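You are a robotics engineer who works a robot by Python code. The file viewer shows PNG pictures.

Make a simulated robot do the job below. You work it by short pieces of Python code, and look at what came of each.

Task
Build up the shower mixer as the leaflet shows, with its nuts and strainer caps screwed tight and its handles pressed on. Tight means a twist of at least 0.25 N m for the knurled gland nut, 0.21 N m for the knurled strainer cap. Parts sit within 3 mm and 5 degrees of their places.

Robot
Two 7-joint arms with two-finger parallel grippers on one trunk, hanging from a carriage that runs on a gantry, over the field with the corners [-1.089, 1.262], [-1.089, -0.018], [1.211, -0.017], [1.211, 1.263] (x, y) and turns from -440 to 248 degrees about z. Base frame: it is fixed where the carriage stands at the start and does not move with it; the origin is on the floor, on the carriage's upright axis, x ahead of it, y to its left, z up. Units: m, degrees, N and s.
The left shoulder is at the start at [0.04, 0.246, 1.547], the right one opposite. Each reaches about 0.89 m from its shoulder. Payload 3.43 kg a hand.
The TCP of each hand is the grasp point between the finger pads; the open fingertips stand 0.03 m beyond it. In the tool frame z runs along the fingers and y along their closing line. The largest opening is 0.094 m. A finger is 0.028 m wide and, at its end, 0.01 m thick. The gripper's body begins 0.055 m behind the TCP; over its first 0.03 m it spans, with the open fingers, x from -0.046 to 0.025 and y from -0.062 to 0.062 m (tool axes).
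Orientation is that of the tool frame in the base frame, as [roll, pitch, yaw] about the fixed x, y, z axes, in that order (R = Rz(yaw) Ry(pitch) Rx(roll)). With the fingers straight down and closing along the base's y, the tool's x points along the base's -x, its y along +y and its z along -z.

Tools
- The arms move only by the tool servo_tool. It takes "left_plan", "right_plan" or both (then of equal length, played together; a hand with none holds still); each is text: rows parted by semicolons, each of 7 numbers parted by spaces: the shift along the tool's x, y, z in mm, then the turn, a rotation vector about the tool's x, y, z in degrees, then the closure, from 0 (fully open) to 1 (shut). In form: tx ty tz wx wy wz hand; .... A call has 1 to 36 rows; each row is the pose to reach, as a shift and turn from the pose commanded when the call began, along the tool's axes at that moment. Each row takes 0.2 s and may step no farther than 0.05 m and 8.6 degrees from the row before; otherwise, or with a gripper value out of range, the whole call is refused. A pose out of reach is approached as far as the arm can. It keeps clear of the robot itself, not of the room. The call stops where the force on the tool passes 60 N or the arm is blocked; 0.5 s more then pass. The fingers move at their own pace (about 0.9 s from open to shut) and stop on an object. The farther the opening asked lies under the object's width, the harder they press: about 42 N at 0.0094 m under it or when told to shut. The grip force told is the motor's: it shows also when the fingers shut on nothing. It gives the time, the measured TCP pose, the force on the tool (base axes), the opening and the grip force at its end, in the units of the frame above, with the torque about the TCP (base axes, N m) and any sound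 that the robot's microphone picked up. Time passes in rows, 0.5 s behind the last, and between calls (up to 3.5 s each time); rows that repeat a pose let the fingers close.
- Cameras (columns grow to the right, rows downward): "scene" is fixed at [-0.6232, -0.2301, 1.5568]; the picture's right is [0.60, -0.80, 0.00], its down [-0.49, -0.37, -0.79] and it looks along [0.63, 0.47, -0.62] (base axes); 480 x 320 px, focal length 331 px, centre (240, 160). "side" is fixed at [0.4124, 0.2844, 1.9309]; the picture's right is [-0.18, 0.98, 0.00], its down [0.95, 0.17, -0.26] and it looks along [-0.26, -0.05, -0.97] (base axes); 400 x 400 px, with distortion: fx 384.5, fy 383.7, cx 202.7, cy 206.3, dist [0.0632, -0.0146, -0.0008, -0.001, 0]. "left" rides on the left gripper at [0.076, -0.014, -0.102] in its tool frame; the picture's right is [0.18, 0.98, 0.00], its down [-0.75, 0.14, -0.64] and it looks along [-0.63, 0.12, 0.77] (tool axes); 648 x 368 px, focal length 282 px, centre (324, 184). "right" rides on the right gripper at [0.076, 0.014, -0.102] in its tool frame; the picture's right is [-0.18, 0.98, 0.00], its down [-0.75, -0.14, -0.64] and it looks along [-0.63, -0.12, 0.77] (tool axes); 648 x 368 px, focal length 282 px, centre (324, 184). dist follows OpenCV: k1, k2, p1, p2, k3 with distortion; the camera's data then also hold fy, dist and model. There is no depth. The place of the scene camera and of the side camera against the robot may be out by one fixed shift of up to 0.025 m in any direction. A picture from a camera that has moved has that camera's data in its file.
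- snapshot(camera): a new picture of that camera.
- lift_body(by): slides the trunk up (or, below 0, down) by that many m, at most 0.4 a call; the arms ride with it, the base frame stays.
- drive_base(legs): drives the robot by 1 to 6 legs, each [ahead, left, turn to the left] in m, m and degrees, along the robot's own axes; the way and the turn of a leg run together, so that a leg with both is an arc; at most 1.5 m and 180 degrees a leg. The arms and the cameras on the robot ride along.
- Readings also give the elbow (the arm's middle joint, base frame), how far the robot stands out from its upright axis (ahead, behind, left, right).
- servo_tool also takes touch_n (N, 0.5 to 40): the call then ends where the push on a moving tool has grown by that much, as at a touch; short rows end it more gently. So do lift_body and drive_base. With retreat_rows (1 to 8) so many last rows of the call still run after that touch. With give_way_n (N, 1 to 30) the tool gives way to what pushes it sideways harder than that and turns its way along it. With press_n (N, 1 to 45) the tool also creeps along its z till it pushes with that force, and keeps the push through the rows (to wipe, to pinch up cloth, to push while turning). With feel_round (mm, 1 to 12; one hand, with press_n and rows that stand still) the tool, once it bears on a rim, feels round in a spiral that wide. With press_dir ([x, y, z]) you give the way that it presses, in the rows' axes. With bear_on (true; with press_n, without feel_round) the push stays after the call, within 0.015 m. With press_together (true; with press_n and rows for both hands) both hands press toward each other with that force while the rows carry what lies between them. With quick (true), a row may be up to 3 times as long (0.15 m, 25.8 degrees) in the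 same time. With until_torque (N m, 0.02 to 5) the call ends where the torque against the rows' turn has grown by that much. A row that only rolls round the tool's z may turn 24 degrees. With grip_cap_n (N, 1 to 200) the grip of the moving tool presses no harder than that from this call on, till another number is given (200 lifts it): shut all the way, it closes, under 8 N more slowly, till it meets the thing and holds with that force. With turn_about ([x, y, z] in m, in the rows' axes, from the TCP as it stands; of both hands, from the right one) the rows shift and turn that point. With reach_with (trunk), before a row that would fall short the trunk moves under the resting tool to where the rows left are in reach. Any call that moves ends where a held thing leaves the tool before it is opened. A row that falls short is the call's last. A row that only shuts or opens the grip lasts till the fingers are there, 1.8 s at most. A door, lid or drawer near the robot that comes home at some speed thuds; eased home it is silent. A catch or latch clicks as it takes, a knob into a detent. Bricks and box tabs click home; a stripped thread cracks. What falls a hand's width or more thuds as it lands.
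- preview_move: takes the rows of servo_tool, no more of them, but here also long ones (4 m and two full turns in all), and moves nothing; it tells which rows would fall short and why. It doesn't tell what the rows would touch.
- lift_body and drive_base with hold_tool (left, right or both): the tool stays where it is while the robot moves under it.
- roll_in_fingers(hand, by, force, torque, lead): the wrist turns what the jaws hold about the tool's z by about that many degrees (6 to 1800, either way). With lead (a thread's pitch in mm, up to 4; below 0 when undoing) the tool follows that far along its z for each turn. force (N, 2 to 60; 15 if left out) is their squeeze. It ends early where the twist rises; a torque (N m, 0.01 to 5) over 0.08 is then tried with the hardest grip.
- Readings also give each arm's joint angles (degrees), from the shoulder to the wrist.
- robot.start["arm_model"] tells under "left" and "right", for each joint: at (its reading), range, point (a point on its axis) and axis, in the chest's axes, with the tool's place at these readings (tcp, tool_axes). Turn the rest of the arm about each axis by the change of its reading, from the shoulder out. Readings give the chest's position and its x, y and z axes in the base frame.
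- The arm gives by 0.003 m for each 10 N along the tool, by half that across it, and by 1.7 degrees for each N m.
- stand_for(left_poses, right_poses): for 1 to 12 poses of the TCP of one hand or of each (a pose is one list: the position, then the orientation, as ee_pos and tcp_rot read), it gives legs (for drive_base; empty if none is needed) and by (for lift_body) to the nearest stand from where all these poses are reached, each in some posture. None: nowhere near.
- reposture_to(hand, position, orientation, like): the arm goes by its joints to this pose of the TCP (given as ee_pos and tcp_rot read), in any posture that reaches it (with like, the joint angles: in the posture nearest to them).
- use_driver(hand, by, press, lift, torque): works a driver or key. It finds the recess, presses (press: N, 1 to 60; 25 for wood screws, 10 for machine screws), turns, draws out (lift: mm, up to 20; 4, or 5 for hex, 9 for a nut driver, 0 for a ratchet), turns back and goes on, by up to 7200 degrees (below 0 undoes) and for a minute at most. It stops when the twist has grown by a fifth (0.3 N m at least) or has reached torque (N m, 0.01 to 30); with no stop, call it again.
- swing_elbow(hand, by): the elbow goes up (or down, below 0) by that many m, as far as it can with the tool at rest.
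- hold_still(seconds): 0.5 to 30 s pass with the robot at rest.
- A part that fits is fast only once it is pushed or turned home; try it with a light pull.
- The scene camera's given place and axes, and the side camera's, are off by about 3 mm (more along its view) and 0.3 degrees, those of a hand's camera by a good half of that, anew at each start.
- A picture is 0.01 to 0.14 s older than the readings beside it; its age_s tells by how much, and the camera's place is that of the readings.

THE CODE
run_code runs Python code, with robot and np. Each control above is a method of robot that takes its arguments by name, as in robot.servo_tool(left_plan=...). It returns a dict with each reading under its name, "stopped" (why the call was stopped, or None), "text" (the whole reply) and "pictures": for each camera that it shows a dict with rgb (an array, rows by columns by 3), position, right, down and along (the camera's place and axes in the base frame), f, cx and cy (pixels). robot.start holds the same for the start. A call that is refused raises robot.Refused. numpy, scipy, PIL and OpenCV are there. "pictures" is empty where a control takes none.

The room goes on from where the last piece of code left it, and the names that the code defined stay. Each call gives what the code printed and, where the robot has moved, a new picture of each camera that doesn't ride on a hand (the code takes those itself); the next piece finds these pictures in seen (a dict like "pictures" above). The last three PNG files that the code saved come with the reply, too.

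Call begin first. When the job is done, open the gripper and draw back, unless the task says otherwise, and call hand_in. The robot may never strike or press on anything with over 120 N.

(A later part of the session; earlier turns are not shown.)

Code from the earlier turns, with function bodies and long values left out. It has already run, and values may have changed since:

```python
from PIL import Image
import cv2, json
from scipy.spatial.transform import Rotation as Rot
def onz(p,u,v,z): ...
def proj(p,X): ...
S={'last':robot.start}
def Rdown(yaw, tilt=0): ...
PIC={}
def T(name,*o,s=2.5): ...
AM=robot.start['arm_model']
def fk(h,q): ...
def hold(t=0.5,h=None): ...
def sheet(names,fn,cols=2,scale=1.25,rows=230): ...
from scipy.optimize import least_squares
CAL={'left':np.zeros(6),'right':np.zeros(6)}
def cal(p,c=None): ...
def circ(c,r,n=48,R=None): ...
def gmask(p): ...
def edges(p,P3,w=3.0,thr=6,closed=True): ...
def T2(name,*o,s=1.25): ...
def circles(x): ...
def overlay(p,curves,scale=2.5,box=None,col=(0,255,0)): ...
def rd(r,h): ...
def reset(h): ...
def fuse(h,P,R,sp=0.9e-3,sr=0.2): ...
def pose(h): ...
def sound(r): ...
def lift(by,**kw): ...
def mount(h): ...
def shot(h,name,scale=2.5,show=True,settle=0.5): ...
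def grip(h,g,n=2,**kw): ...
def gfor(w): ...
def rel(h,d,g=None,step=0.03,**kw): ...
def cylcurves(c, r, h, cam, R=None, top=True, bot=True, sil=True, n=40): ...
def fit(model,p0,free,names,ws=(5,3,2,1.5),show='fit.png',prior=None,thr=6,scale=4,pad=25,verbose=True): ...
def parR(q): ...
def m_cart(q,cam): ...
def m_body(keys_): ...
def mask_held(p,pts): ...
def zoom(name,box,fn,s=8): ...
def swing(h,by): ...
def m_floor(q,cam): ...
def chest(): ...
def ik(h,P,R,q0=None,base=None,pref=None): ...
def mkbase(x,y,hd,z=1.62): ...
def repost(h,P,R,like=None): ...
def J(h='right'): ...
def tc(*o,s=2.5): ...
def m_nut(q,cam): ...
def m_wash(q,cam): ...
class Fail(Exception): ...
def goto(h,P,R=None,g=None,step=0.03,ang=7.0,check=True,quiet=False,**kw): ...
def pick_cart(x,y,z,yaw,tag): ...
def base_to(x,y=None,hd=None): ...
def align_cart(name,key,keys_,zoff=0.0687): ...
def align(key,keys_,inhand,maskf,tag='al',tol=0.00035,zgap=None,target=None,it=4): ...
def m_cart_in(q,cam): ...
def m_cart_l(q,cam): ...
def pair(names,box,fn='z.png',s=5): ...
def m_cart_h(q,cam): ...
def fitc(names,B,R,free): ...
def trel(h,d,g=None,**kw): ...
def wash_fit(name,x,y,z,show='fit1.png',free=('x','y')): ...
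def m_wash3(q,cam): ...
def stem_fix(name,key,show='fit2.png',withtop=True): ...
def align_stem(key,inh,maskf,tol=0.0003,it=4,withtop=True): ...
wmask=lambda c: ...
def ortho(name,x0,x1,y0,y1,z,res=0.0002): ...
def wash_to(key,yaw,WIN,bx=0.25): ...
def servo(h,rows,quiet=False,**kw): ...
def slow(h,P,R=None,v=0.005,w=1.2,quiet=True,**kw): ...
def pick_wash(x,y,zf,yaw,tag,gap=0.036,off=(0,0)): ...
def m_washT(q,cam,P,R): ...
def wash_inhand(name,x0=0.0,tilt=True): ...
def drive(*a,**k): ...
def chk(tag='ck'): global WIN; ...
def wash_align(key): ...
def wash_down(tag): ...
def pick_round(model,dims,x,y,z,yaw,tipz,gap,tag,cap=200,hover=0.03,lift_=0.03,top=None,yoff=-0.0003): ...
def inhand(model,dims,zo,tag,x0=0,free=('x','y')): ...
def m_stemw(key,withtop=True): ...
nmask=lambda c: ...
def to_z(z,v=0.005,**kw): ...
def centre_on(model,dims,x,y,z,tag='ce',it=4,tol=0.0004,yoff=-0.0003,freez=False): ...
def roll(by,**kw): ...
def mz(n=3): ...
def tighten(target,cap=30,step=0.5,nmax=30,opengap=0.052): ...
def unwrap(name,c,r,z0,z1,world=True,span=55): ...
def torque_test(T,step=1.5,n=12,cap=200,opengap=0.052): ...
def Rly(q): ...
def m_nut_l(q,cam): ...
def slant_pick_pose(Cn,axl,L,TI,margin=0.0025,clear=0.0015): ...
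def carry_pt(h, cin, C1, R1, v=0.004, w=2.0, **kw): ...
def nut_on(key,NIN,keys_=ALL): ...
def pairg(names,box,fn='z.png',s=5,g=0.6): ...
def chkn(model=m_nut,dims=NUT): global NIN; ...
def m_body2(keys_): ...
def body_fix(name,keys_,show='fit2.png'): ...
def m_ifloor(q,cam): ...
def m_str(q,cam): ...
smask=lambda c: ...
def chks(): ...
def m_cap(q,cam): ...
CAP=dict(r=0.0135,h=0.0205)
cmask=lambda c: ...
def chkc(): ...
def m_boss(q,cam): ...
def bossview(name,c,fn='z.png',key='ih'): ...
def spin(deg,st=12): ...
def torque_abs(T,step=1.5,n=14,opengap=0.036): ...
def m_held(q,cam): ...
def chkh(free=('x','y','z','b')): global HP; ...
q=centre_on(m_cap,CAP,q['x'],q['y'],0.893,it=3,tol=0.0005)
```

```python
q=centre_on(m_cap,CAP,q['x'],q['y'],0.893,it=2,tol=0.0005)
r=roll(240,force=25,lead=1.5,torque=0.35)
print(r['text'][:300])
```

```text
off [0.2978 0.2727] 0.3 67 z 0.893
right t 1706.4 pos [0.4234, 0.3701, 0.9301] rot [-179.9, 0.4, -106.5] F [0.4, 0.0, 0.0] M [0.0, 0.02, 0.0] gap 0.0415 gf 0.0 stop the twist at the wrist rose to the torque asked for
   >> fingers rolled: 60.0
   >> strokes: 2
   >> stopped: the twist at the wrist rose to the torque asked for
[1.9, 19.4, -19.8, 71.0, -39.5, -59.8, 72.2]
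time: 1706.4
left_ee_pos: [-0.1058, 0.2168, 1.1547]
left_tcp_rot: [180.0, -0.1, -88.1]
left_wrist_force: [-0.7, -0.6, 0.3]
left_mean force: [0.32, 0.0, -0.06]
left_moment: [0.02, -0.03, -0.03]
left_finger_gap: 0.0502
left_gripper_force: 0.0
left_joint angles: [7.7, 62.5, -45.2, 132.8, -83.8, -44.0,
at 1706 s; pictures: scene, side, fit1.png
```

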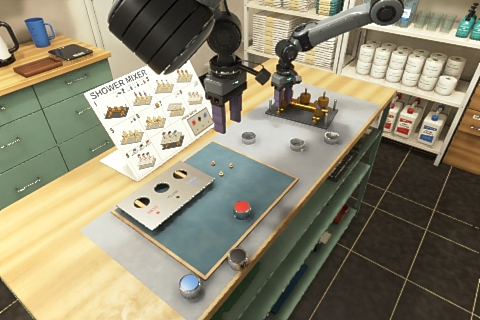

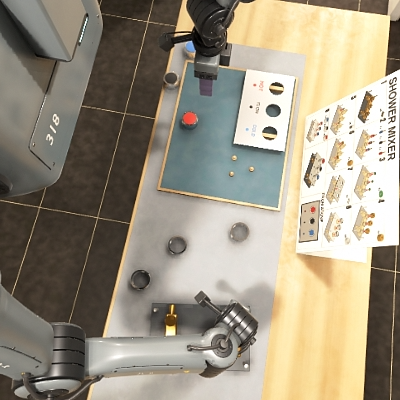

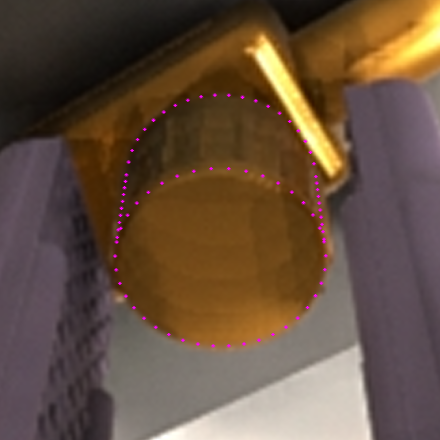

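```python
grip('right',gfor(0.036),quiet=True)
q=centre_on(m_cap,CAP,q['x'],q['y'],0.893,it=3,tol=0.0005)
grip('right',1.0,grip_cap_n=200,quiet=True);print(hold(0.5)['right_moment'],S['last']['right_mean force'],S['last']['right_finger_gap'])
for k in range(2):
    y0=S['last']['right_tcp_rot'][2]
    r=servo('right',[[0,0,0,0,0,1.5*(i+1),1.0] for i in range(4)],until_torque=0.40,quiet=True)
    print(round(y0-r['right_tcp_rot'][2],1),r['right_moment'],r['right_finger_gap'],[hold(0.5)['right_moment'][2] for _ in range(2)])
grip('right',gfor(0.036),quiet=True)
```

```text
off [0.5811 1.1595] 0.46 56 z 0.893
off [-0.3628  0.3404] 0.32 63 z 0.893
[0.04, 0.09, 0.01] [-1.6, -1.47, 0.54] 0.026
right t 1711.1 pos [0.4249, 0.3709, 0.9288] rot [180.0, 0.2, -107.6] F [-0.8, -0.1, -0.1] M [-0.07, 0.03, -0.1] gap 0.026 gf 42.2 stop stopped in row 3 (right hand): the torque grew by the amount asked; the commanded pose is now the measured one
   >> stopped in row 3 (right hand): the torque grew by the amount asked; the commanded pose is now the measured one
1.1 [-0.07, 0.03, -0.1] 0.026 [-0.07, 0.03]
right t 1712.9 pos [0.4249, 0.3709, 0.9288] rot [180.0, 0.2, -108.2] F [0.1, 0.7, 0.1] M [-0.06, -0.07, -0.07] gap 0.026 gf 41.7 stop stopped in row 3 (right hand): the torque grew by the amount asked; the commanded pose is now the measured one
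   >> stopped in row 3 (right hand): the torque grew by the amount asked; the commanded pose is now the measured one
0.8 [-0.06, -0.07, -0.07] 0.026 [0.05, 0.0]
at 1715 s; pictures: scene, side, fit1.png
```

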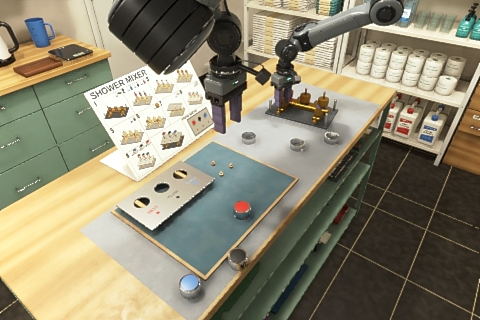

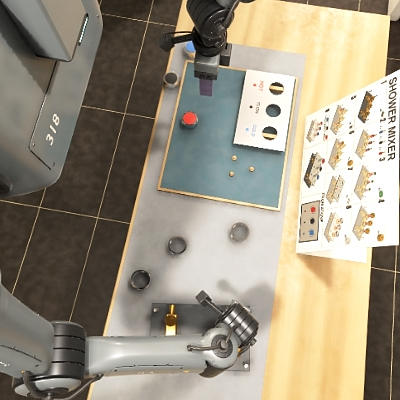

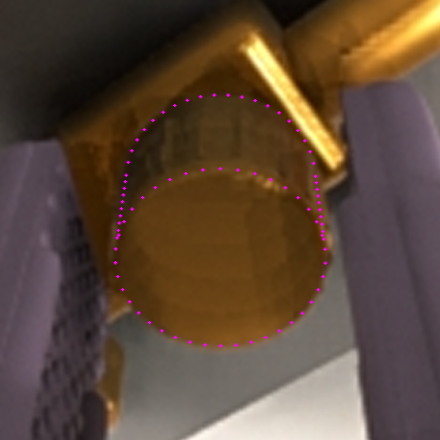

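```python
rel('right',[0,0,0.035],step=0.008,quiet=True)
goto('right',[0.40,0.33,1.0],Rdown(90),step=0.015,g=gfor(0.09),quiet=True)
base_to(-0.2,0.003,90)
goto('right',[-0.12,0.36,1.0],Rdown(90),step=0.02);J();shot('right','pa')
goto('right',[-0.20,0.36,1.0],Rdown(90),step=0.02);J();shot('right','pb')
goto('right',[-0.05,0.38,0.96],Rdown(90)*Rot.from_euler('x',-40,degrees=True),step=0.02);J();print(pose('right')[1].apply([0,0,1]));shot('right','pc')
```

```text
base [-0.197, 0.006, 90.4] None [-0.4767, 0.214, 1.1537] [0.0297, 0.3292, 1.0012]
right t 1722.3 pos [-0.1203, 0.3599, 0.9984] rot [179.9, 0.0, -90.1] F [-0.5, -0.2, 0.4] M [0.0, -0.01, 0.0] gap 0.0897 gf 0.1 stop None
[4.0, 8.0, -30.0, 81.4, -45.0, -77.2, 74.3]
right t 1724.0 pos [-0.2011, 0.3606, 0.9977] rot [179.9, 0.0, -90.1] F [-0.5, -1.0, -1.3] M [-0.02, 0.01, -0.02] gap 0.0897 gf 0.0 stop None
[9.4, 1.9, -39.9, 73.8, -36.6, -77.3, 75.5]
right t 1726.5 pos [-0.051, 0.3813, 0.9609] rot [140.0, -0.2, -90.0] F [0.0, 0.7, -0.8] M [0.0, 0.03, 0.01] gap 0.0897 gf 0.1 stop None
[8.5, 13.8, -7.8, 55.2, -67.8, -28.6, 59.7]
[-0.6428 -0.0019 -0.766 ]
at 1727 s; pictures: scene, side, pa.png, pb.png, pc.png
```

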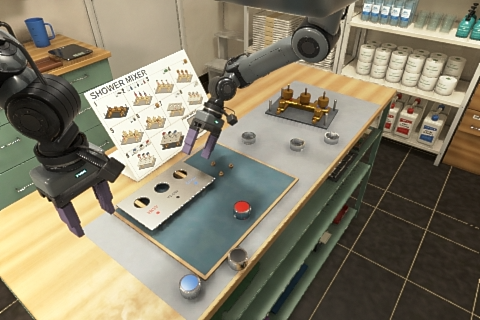

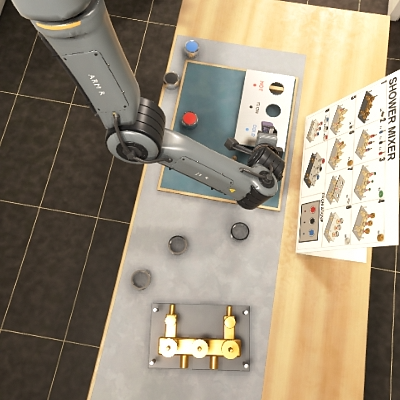

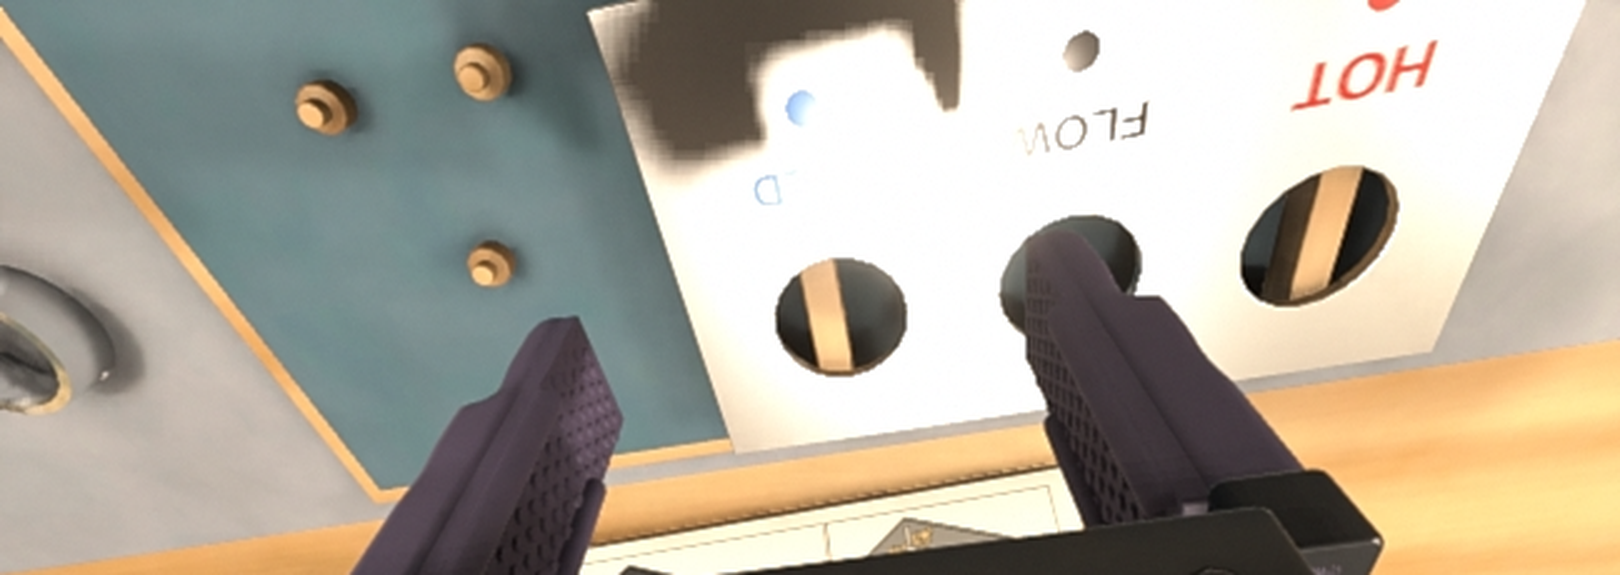

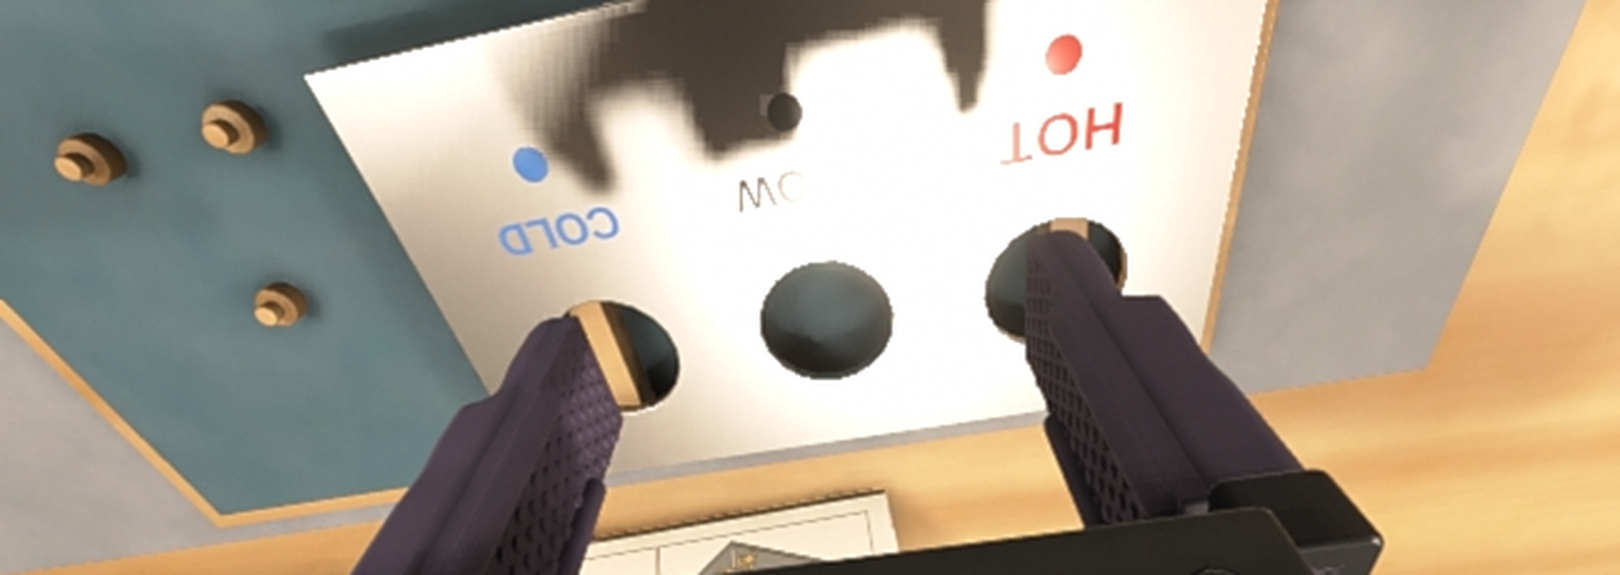

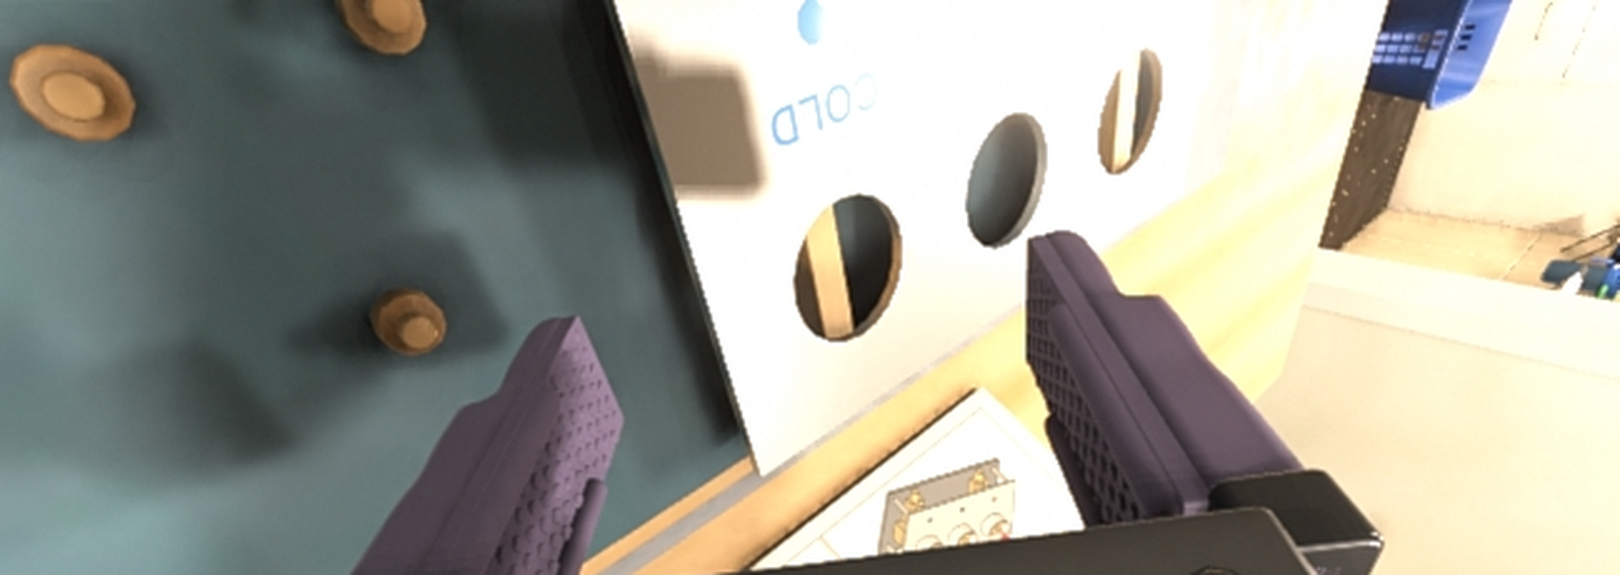

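```python
def plR(q): return Rot.from_euler('xyz',[q.get('rx',0)*10,q.get('ry',0)*10,q['yaw']*10])
def m_plate(q,cam,edges_=True,holes=(-1,0,1)):
    c=np.array([q['x'],q['y'],q['z']]);R=plR(q);L,W=q['L']/2,q['W']/2;out=[]
    t=np.linspace(-0.96,0.96,24)
    if edges_:
        for s in(-1,1):
            out.append((c+R.apply(np.stack([t*L,s*W+0*t,0*t],1)),False))
            out.append((c+R.apply(np.stack([s*L+0*t,t*W,0*t],1)),False))
    for k in holes: out.append((circ(c+R.apply([k*q['pitch']+q.get('hx',0),q['hy'],0]),q['rh'],40,R),True))
    return out
q0=dict(x=-0.1995,y=0.3767,z=0.887,yaw=0,L=0.25,W=0.15,pitch=0.075,hy=0.025,rh=0.0225,hx=0)
qp=fit(m_plate,q0,['x','y','z','yaw','hy','rh'],['pa','pb','pc'],ws=(8,5,3),show=None)
qp=fit(m_plate,qp,['x','y','z','yaw','hy','rh','L','W','pitch','hx'],['pa','pb','pc'],ws=(3,2,1.5),show=None)
def overlay(name,curves,fn,s=2.5,rows=230):
    p=PIC[name];im=cv2.resize(p['rgb'][:rows],None,fx=s,fy=s,interpolation=cv2.INTER_CUBIC)
    for c in curves:
        c=c[0] if isinstance(c,tuple) else c
        for u,v in proj(cal(p),c):
            if abs(u)<2000 and abs(v)<2000: cv2.circle(im,(int(u*s*16),int(v*s*16)),24,(255,0,255),-1,cv2.LINE_AA,4)
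    Image.fromarray(im).save(fn)
overlay('pb',m_plate(qp,None),'o1.png');overlay('pc',m_plate(qp,None),'o2.png')
zoom('pc',(225,0,315,80),'z.png',10)
```

```text
{'x': -0.1989, 'y': 0.3775, 'z': 0.8876, 'yaw': 0.0003, 'L': 0.25, 'W': 0.15, 'pitch': 0.075, 'hy': 0.0247, 'rh': 0.0222, 'hx': 0.0, '_med': 0.3967, '_n': 488.0}
{'x': -0.1988, 'y': 0.3772, 'z': 0.888, 'yaw': 0.0003, 'L': 0.2492, 'W': 0.1492, 'pitch': 0.0748, 'hy': 0.0249, 'rh': 0.0222, 'hx': -0.0001, '_med': 0.2686, '_n': 464.0}
at 1727 s; pictures: o1.png, o2.png, z.png
```

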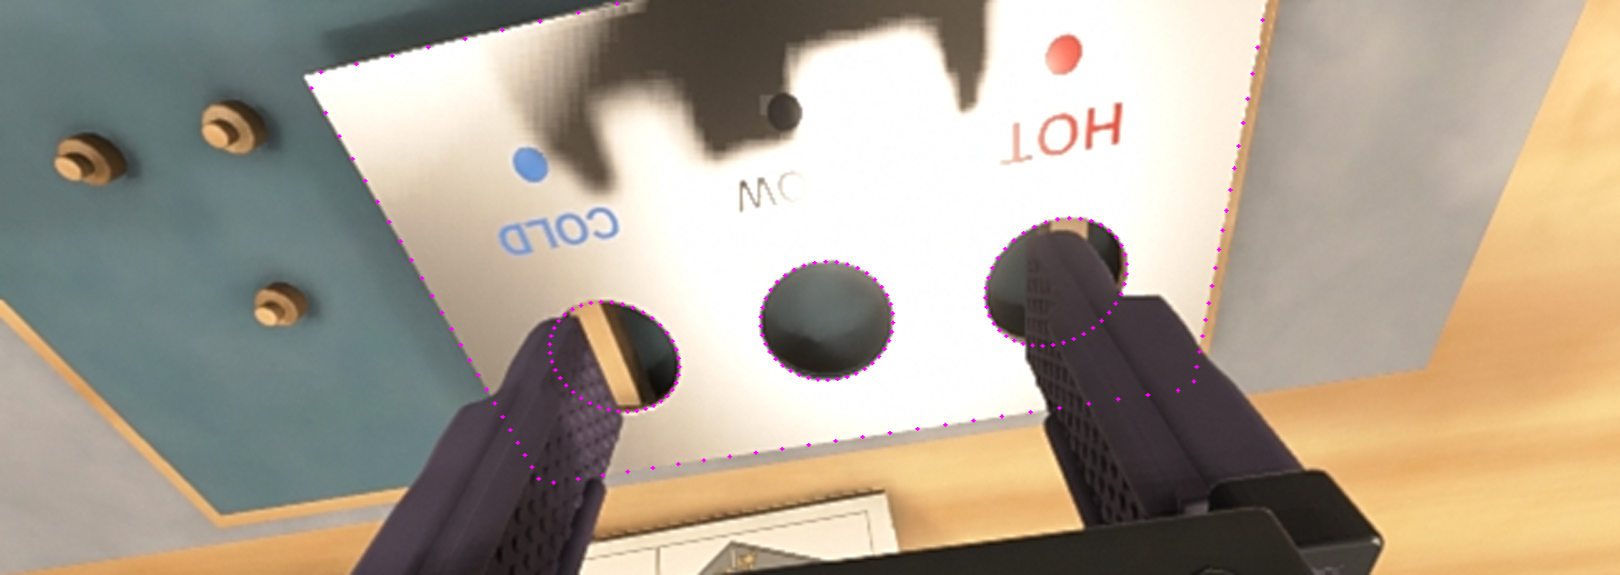

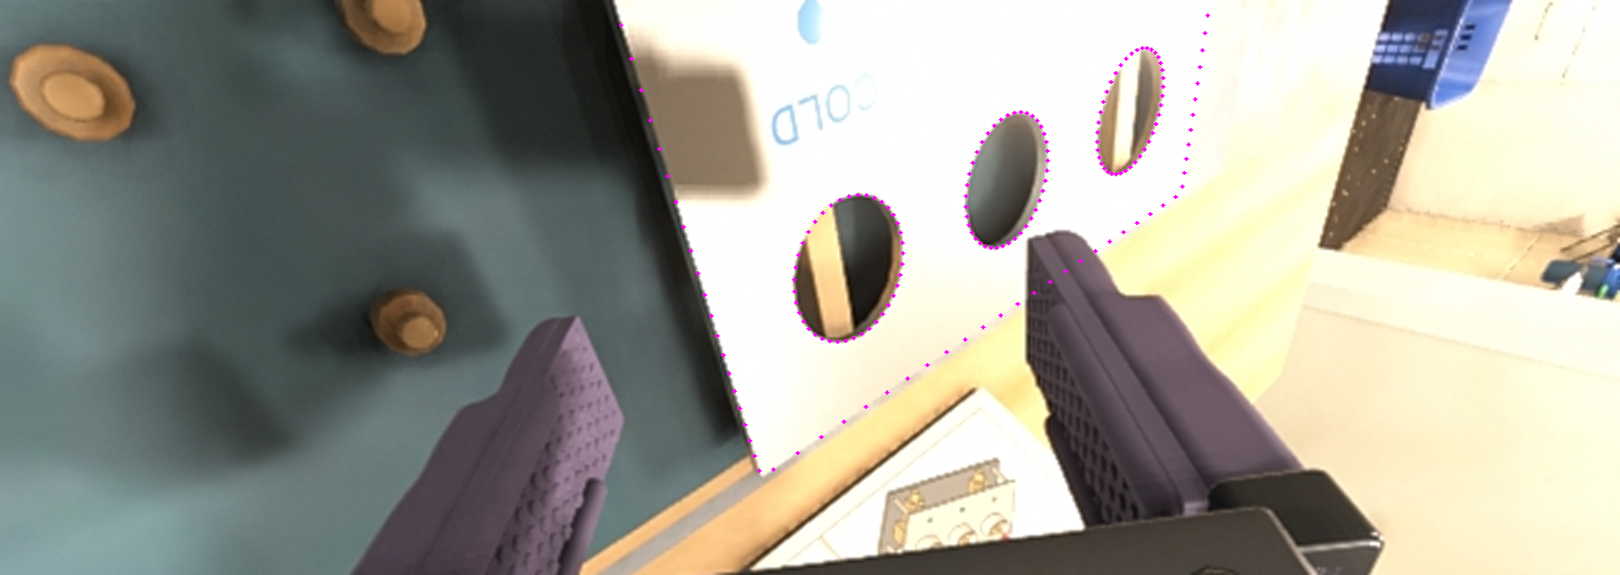

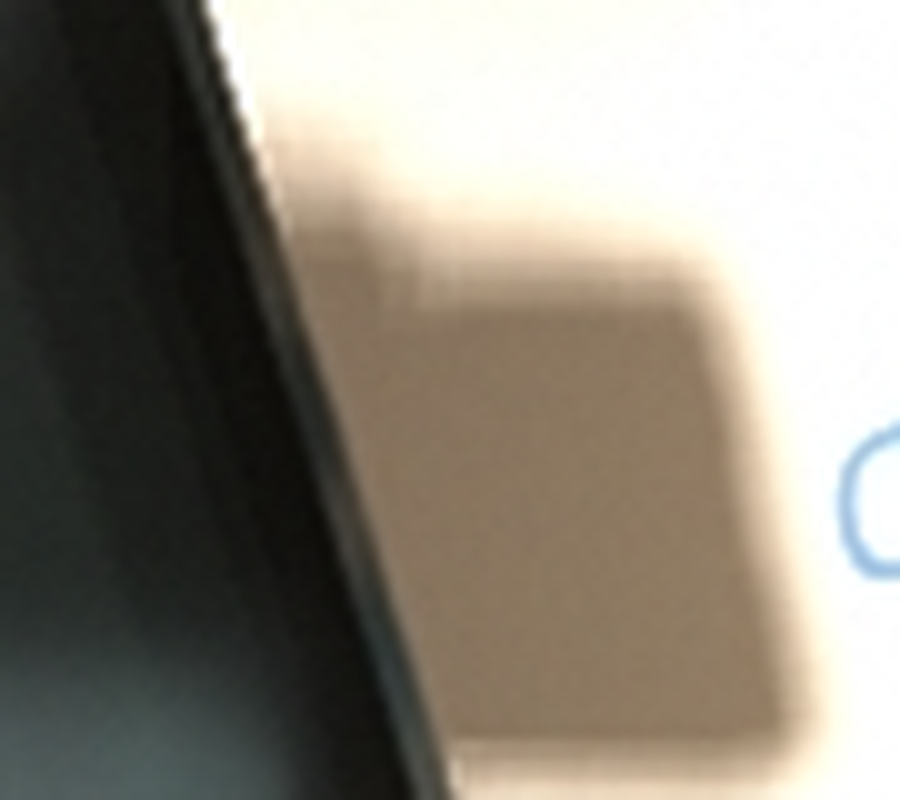

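```python
p=cal(PIC['pb'])
for uv in [(1281,2),(1216,345)]: print('rim outer',onz(p,uv[0]/2.5,uv[1]/2.5,0.872))
for uv in [(218,527),(222,514)]: print('rim corner out/in',onz(p,uv[0]/2.5,uv[1]/2.5,0.872))
PL=dict(qp);PL.update(L=0.2495,W=0.1495,pitch=0.0748,hy=0.0249,rh=0.0222,hx=0)
def edgeR(h,yaw,th):
    # yaw: heading (90 at the tray); th: angle of the fingers below the horizontal
    return Rdown(yaw)*Rot.from_euler('x',(-1 if h=='right' else 1)*(90-th),degrees=True)
print(AM['left']['range'],AM['right']['range'])
for th in (45,55):
  for by,bz in ((0.0,1.52),(0.05,1.52),(0.1,1.52),(0.05,1.45)):
    for h,s in (('right',1),('left',-1)):
        R=edgeR(h,90,th);P=np.array([-0.1988+s*0.119,0.377,0.884])-R.apply([0,0,0.03])
        print(th,by,bz,h,R.apply([0,0,1]).round(2),ik(h,P,R,base=mkbase(-0.1988,by,90,bz),q0=[0,30,-20*s,80,-40*s,-30,40*s]))
J('left');J('right')
```

```text
rim outer [-0.3355  0.3368  0.872 ]
rim outer [-0.3375  0.4457  0.872 ]
rim corner out/in [0.0925 0.4626 0.872 ]
rim corner out/in [0.0849 0.4557 0.872 ]
[[-66.0, 170.0], [-23.0, 147.0], [-147.0, 147.0], [2.0, 144.0], [-84.0, 84.0], [-115.0, 115.0], [-172.0, 172.0]] [[-66.0, 170.0], [-23.0, 147.0], [-147.0, 147.0], [2.0, 144.0], [-84.0, 84.0], [-115.0, 115.0], [-172.0, 172.0]]
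45 0.0 1.52 right [-0.71  0.   -0.71] (array([  6.9,  13.7,  -3.9,  61.8, -75.6, -27.8,  65.5]), 0.0001)
45 0.0 1.52 left [ 0.71 -0.   -0.71] (array([  6.8,  13.7,  -4. ,  61.8, -75.6, -27.7,  65.5]), 0.0001)
45 0.05 1.52 right [-0.71  0.   -0.71] (array([ -1.5,  19. ,  -9.8,  73.5, -71.9, -21.8,  70.9]), 0.0002)
45 0.05 1.52 left [ 0.71 -0.   -0.71] (array([ -1.5,  19. ,  -9.9,  73.5, -71.8, -21.8,  70.9]), 0.0002)
45 0.1 1.52 right [-0.71  0.   -0.71] (array([ -9.3,  23.8, -13.7,  82.6, -66.9, -17.9,  73.6]), 0.0002)
45 0.1 1.52 left [ 0.71 -0.   -0.71] (array([ -9.3,  23.8, -13.8,  82.7, -66.8, -17.9,  73.7]), 0.0002)
45 0.05 1.45 right [-0.71  0.   -0.71] (array([ -1.5,  31.1, -19.6,  92. , -69.8, -14.6,  90.6]), 0.0002)
45 0.05 1.45 left [ 0.71 -0.   -0.71] (array([ -1.5,  31.1, -19.6,  92. , -69.8, -14.6,  90.6]), 0.0002)
55 0.0 1.52 right [-0.57  0.   -0.82] (array([  6.6,  19.6, -17.7,  72.5, -68.1, -30. ,  77.6]), 0.0002)
55 0.0 1.52 left [ 0.57 -0.   -0.82] (array([  6.6,  19.7, -17.7,  72.5, -68.1, -30. ,  77.7]), 0.0002)
55 0.05 1.52 right [-0.57  0.   -0.82] (array([ -0.4,  25.2, -22.2,  82.7, -63.9, -26.8,  82. ]), 0.0002)
55 0.05 1.52 left [ 0.57 -0.   -0.82] (array([ -0.4,  25.2, -22.2,  82.8, -63.8, -26.8,  82. ]), 0.0002)
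55 0.1 1.52 right [-0.57  0.   -0.82] (array([ -7.5,  29.8, -24.8,  90.9, -58.8, -25.3,  83.7]), 0.0002)
55 0.1 1.52 left [ 0.57 -0.   -0.82] (array([ -7.5,  29.8, -24.9,  90.9, -58.7, -25.3,  83.7]), 0.0002)
55 0.05 1.45 right [-0.57  0.   -0.82] (array([  3.4,  36.3, -30.7,  98.4, -65.1, -22.4, 100.9]), 0.0002)
55 0.05 1.45 left [ 0.57 -0.   -0.82] (array([ -6.5, -20. ,  30.5,  91.2, -81. , -75.1,  48.5]), 0.4996)
[7.7, 62.5, -45.2, 132.8, -83.9, -43.9, 145.6]
[8.5, 13.8, -7.9, 55.3, -67.7, -28.8, 59.7]
at 1727 s; pictures: none, as the robot has not moved
```

```python
TH=45
goto('right',[-0.02,0.34,1.06],edgeR('right',90,TH),g=gfor(0.03),step=0.02,quiet=True)
base_to(-0.1988,0.04,90)
goto('left',[-0.40,0.33,1.10],Rdown(90),g=gfor(0.03),step=0.02);J('left')
goto('left',[-0.378,0.377,1.06],edgeR('left',90,TH),step=0.02);J('left');J('right')
```

```text
base [-0.1974, 0.0415, 90.2] None [-0.4765, 0.2498, 1.1551] [-0.019, 0.3736, 1.0613]
left t 1731.6 pos [-0.3996, 0.3294, 1.1008] rot [-179.9, -0.1, -89.9] F [0.2, -0.4, 0.0] M [0.04, 0.01, -0.04] gap 0.0302 gf 0.0 stop None
[37.3, 46.7, -76.3, 113.2, -76.7, -41.7, 147.0]
left t 1733.5 pos [-0.3787, 0.3778, 1.06] rot [-134.9, 0.1, -90.0] F [0.4, -0.1, 1.0] M [-0.01, 0.01, 0.04] gap 0.0302 gf 0.0 stop None
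[24.2, 53.4, -67.2, 92.0, -39.6, 9.2, 105.7]
[-2.1, 29.2, -11.7, 86.6, -75.6, -15.3, 84.8]
at 1733 s; pictures: scene, side
```

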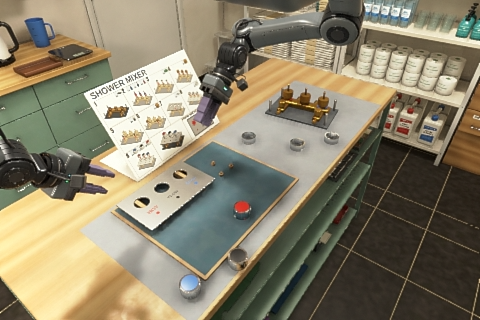

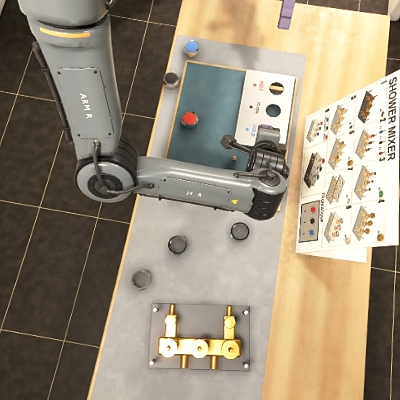

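```python
lift(-0.105)
J('left');J('right')
views=[([-0.378,0.377,0.955],edgeR('left',90,45)),([-0.33,0.36,0.99],edgeR('left',90,70)),([-0.28,0.36,0.98],Rdown(90)),([-0.33,0.385,0.98],edgeR('left',70,55)),([-0.35,0.377,0.925],edgeR('left',90,45))]
for i,(P,R) in enumerate(views):
    goto('left',P,R,step=0.02,quiet=True);hold(0.5);shot('left','lc%d'%i,show=False)
J('left');print(CAL)
overlay('lc0',m_plate(PL,None),'o1.png');overlay('lc2',m_plate(PL,None),'o2.png');overlay('lc4',m_plate(PL,None),'o3.png')
```

```text
chest [-0.1978, 0.0393, 1.513] None [-0.3787, 0.3783, 0.9551] [-0.0195, 0.3737, 0.9569]
[25.3, 53.4, -69.1, 91.7, -38.5, 9.5, 106.1]
[-2.0, 29.0, -11.9, 86.0, -75.3, -15.3, 84.3]
[26.0, 48.0, -72.9, 86.8, -35.7, 8.2, 105.6]
{'left': array([0., 0., 0., 0., 0., 0.]), 'right': array([ 0.0006,  0.0003,  0.0033,  0.0008,  0.0001, -0.0028])}
at 1746 s; pictures: scene, side, o1.png, o2.png, o3.png
```

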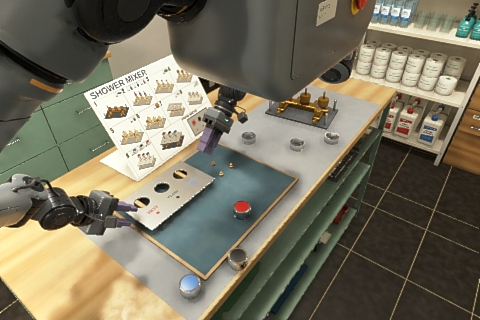

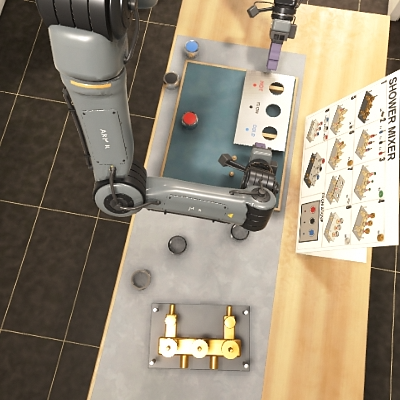

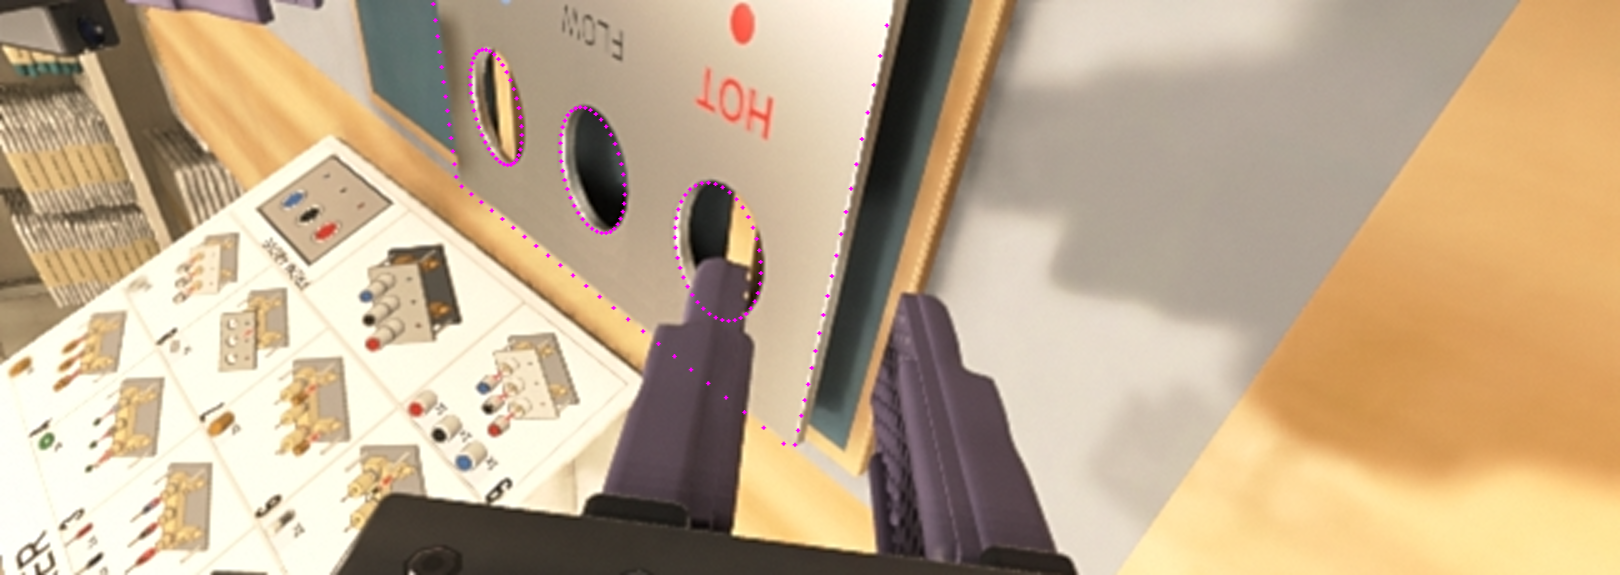

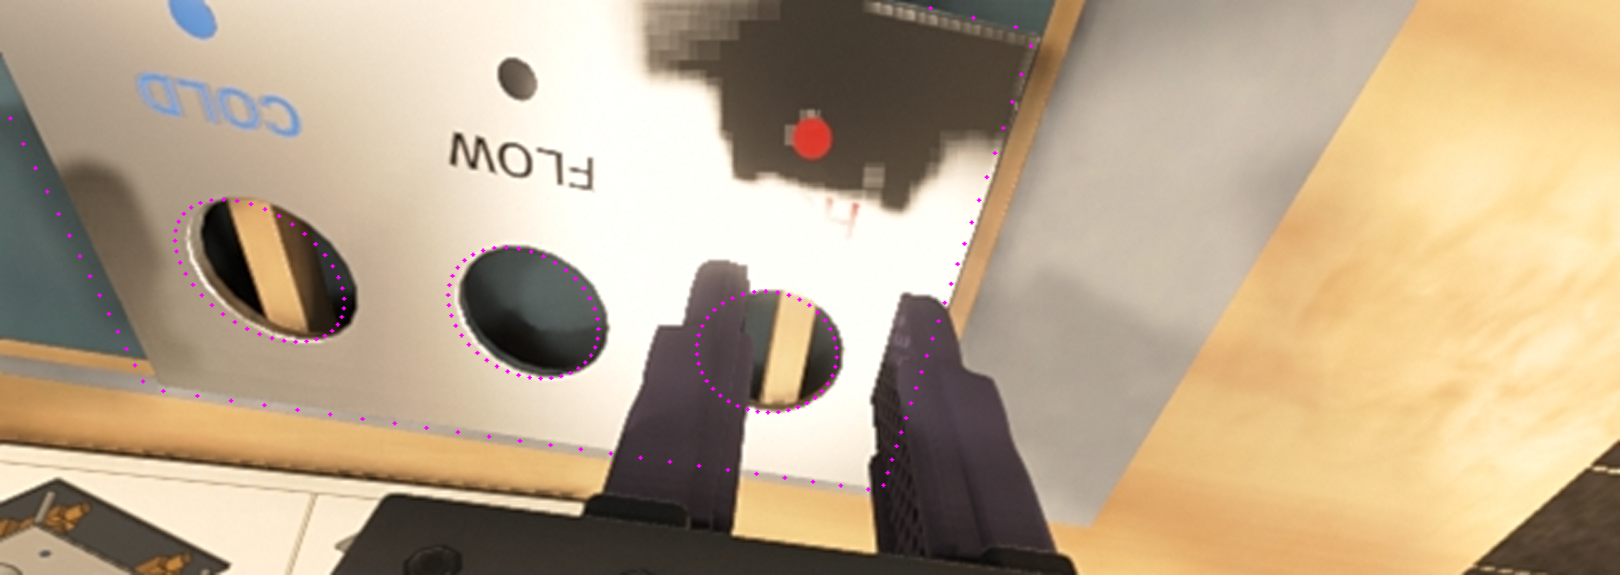

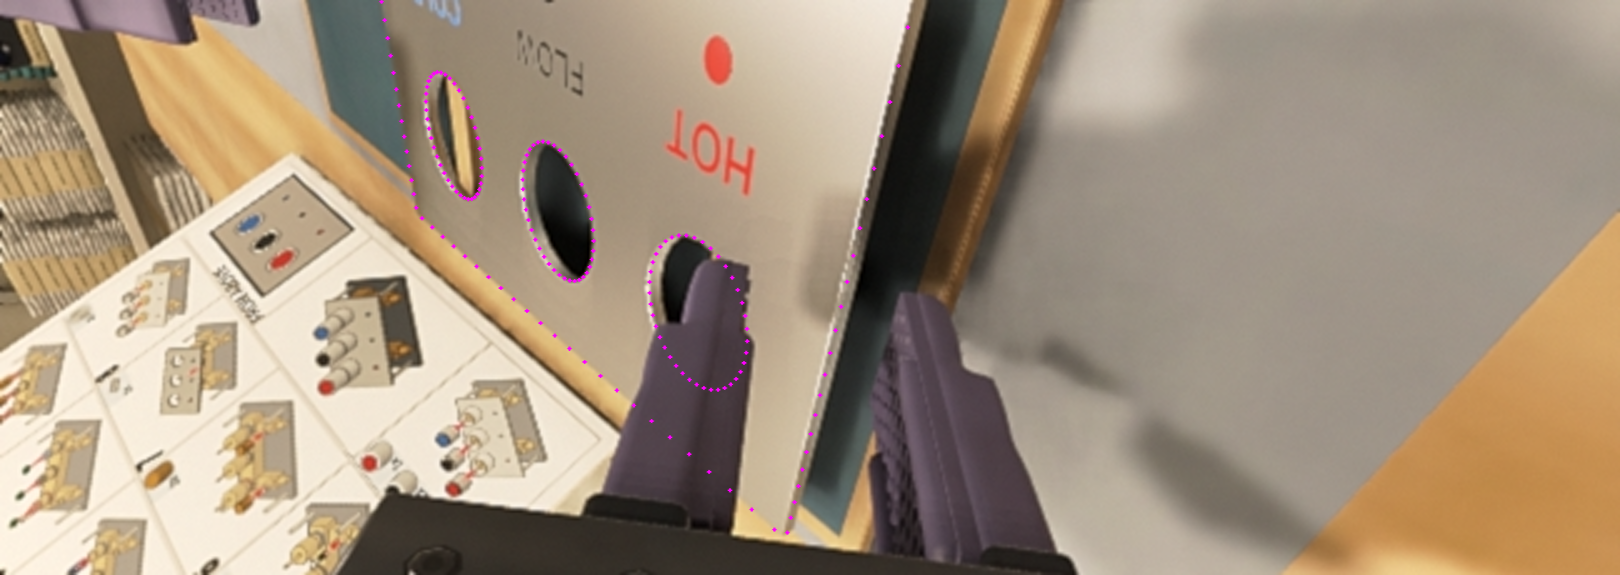

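```python
names=['lc%d'%i for i in range(5)]
CAL['left']=np.array([0,0,-0.003,0,0,0.])
for w in (5,3,2,1.5):
    obs=[]
    for n in names:
        for c,cl in m_plate(PL,None):
            i,E,N=edges(PIC[n],c,w,thr=6,closed=cl)
            if len(i): obs.append((n,c[i],E,N))
    def res(y):
        o=[]
        for n,c,E,N in obs:
            k=names.index(n);q=cal(PIC[n],y[:6]);q['position']=q['position']+y[6+3*k:9+3*k]
            o.append(((proj(q,c)-E)*N).sum(1))
        return np.concatenate(o+[y[6:]/0.0005*2,y[:3]/0.003,y[3:6]/0.005])
    s=least_squares(res,np.r_[CAL['left'],np.zeros(15)],loss='cauchy',f_scale=max(0.5,w/4),x_scale=0.001);CAL['left']=s.x[:6]
    print(w,s.x[:6]*1000,np.median(abs(s.fun)),len(s.fun))
print((s.x[6:]*1000).reshape(-1,3))
overlay('lc2',m_plate(PL,None),'o2.png');overlay('lc4',m_plate(PL,None),'o3.png')
```

```text
5 [-1.3126  0.9232 -2.7043  0.1912  1.9845 -0.9001] 0.29016562076886826 801
3 [-1.0413  0.7317 -2.2101  0.3179  0.9979 -1.3038] 0.2450560081139497 786
2 [-1.28    0.9462 -2.2815  0.0059  1.7766 -0.9746] 0.21676952228169508 699
1.5 [-1.2008  0.9428 -1.9682  0.2013  1.285  -0.9595] 0.21463829668738327 626
[[-0.0849  0.2427  0.0731]
 [ 0.3842 -0.2995 -0.0977]
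 [ 1.0114  0.029   0.0033]
 [-0.0248  0.0277  0.0002]
 [ 0.0207 -0.0608 -1.0563]]
at 1746 s; pictures: o2.png, o3.png
```

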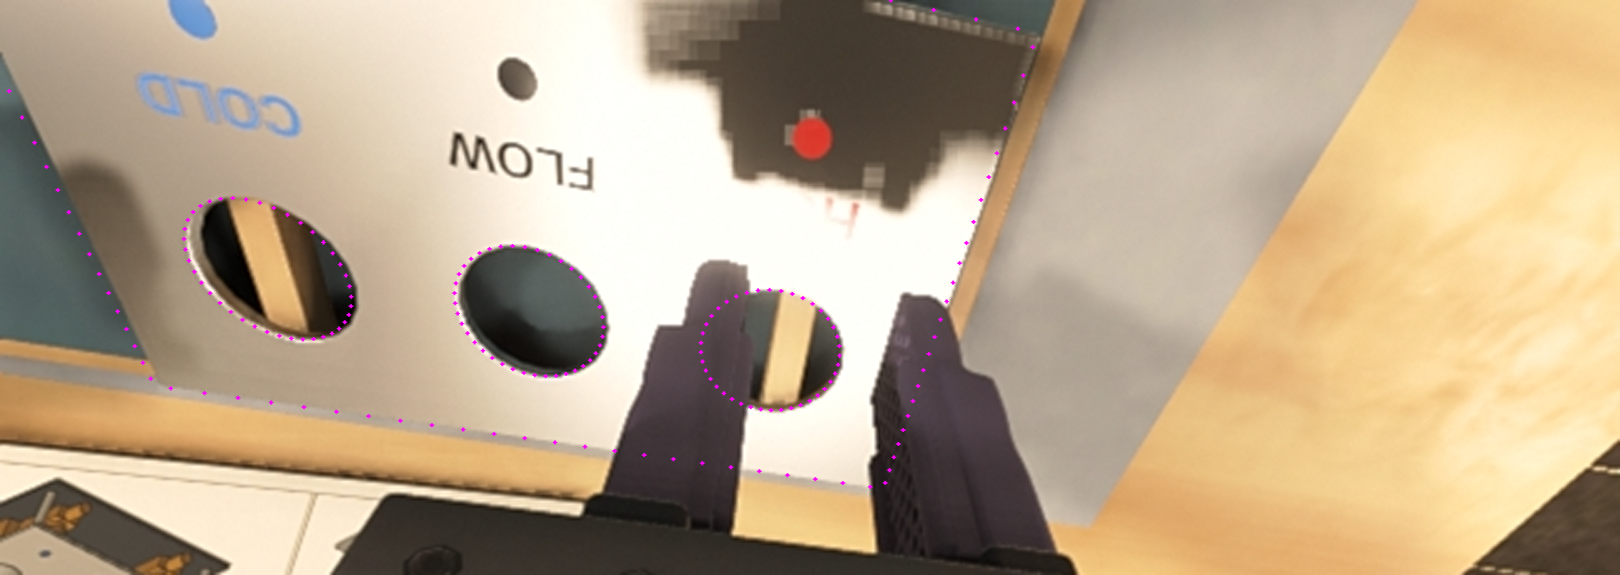

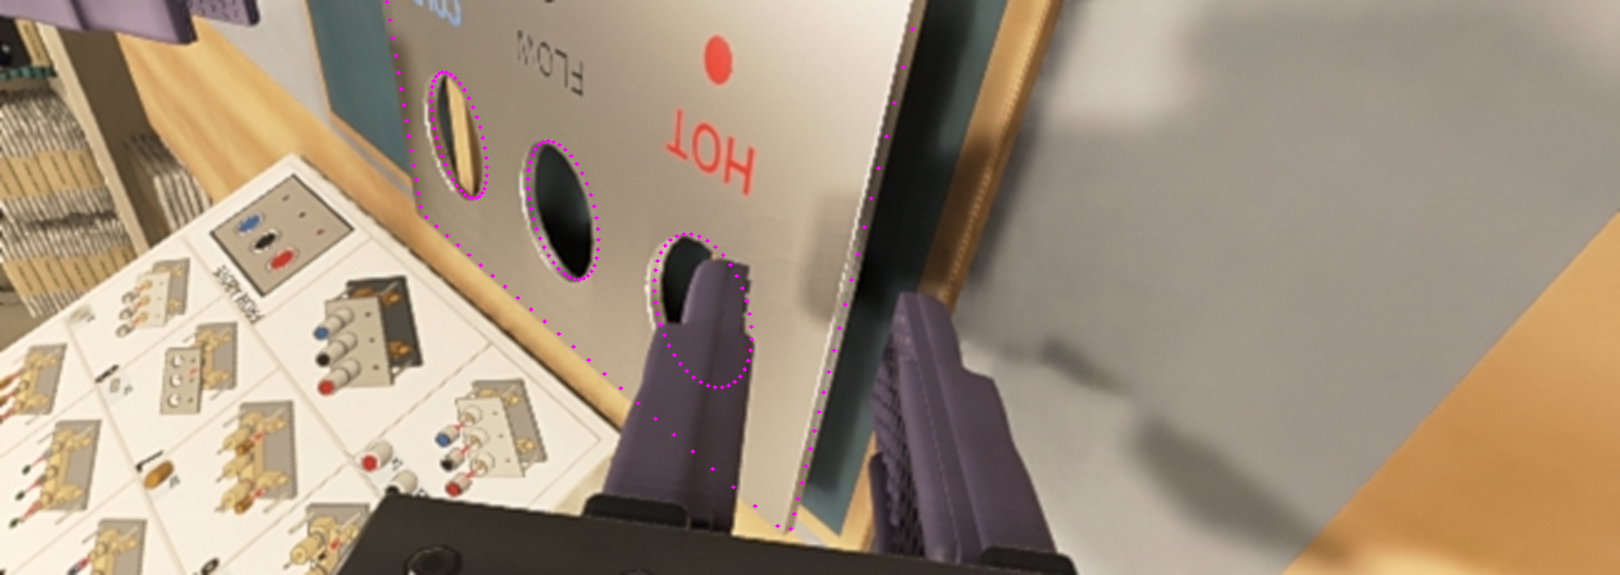

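```python
def m_plate(q,cam,edges_=True,holes=(-1,0,1)):
    c=np.array([q['x'],q['y'],q['z']]);R=plR(q);L,W=q['L']/2,q['W']/2;out=[];T=q['t']
    t=np.linspace(-0.96,0.96,24);v=R.inv().apply(cam-c)
    if edges_:
        for s in(-1,1):
            out.append((c+R.apply(np.stack([t*L,s*W+0*t,0*t-(T if s*v[1]>W else 0)],1)),False))
            out.append((c+R.apply(np.stack([s*L+0*t,t*W,0*t-(T if s*v[0]>L else 0)],1)),False))
    for k in holes:
        h=np.array([k*q['pitch'],q['hy'],0]);a0=np.arctan2(v[1]-h[1],v[0]-h[0]);a=np.linspace(-1.45,1.45,20)
        for aa,z in ((a0+a,0),(a0+np.pi+a,-T)):
            out.append((c+R.apply(h+np.stack([q['rh']*np.cos(aa),q['rh']*np.sin(aa),z+0*aa],1)),False))
    return out
PL['t']=0.003
qp=fit(m_plate,PL,['x','y','z','yaw','hy','rh','L','W','pitch','t'],['pa','pb','pc'],ws=(3,2,1.5),show=None)
PL=qp
for w in (4,3,2,1.5):
    obs=[]
    for n in names:
        for c,cl in m_plate(PL,cal(PIC[n])['position']):
            i,E,N=edges(PIC[n],c,w,thr=6,closed=cl)
            if len(i): obs.append((n,c[i],E,N))
    s=least_squares(res,np.r_[CAL['left'],np.zeros(15)],loss='cauchy',f_scale=max(0.5,w/4),x_scale=0.001);CAL['left']=s.x[:6]
    print(w,s.x[:6]*1000,np.median(abs(s.fun)),len(s.fun))
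print((s.x[6:]*1000).reshape(-1,3))
ov=lambda n,q,fn: overlay(n,m_plate(q,cal(PIC[n])['position']),fn)
ov('lc2',PL,'o2.png');ov('lc4',PL,'o3.png')
```

```text
{'x': -0.1988, 'y': 0.3772, 'z': 0.8882, 'yaw': 0.0003, 'L': 0.2491, 'W': 0.149, 'pitch': 0.0748, 'hy': 0.0249, 'rh': 0.0222, 'hx': 0.0, '_med': 0.2511, '_n': 459.0, 't': 0.0003}
4 [-0.9942  0.7832 -1.9361  0.6774  0.2648 -1.0164] 0.24519394265912048 802
3 [-0.8811  0.7013 -1.777   0.6    -0.1749 -0.9967] 0.21960285267628804 779
2 [-1.0275  0.8959 -1.8201  0.012   0.3011 -0.7109] 0.19141429554104605 706
1.5 [-0.9441  0.8455 -1.4575  0.1905 -0.1778 -0.6632] 0.19665536815533377 617
[[-0.063   0.1801  0.1326]
 [ 0.4224 -0.2843 -0.0529]
 [ 0.9231  0.0487  0.0071]
 [-0.0332  0.0176 -0.0254]
 [ 0.023  -0.0899 -1.0522]]
at 1746 s; pictures: o2.png, o3.png
```

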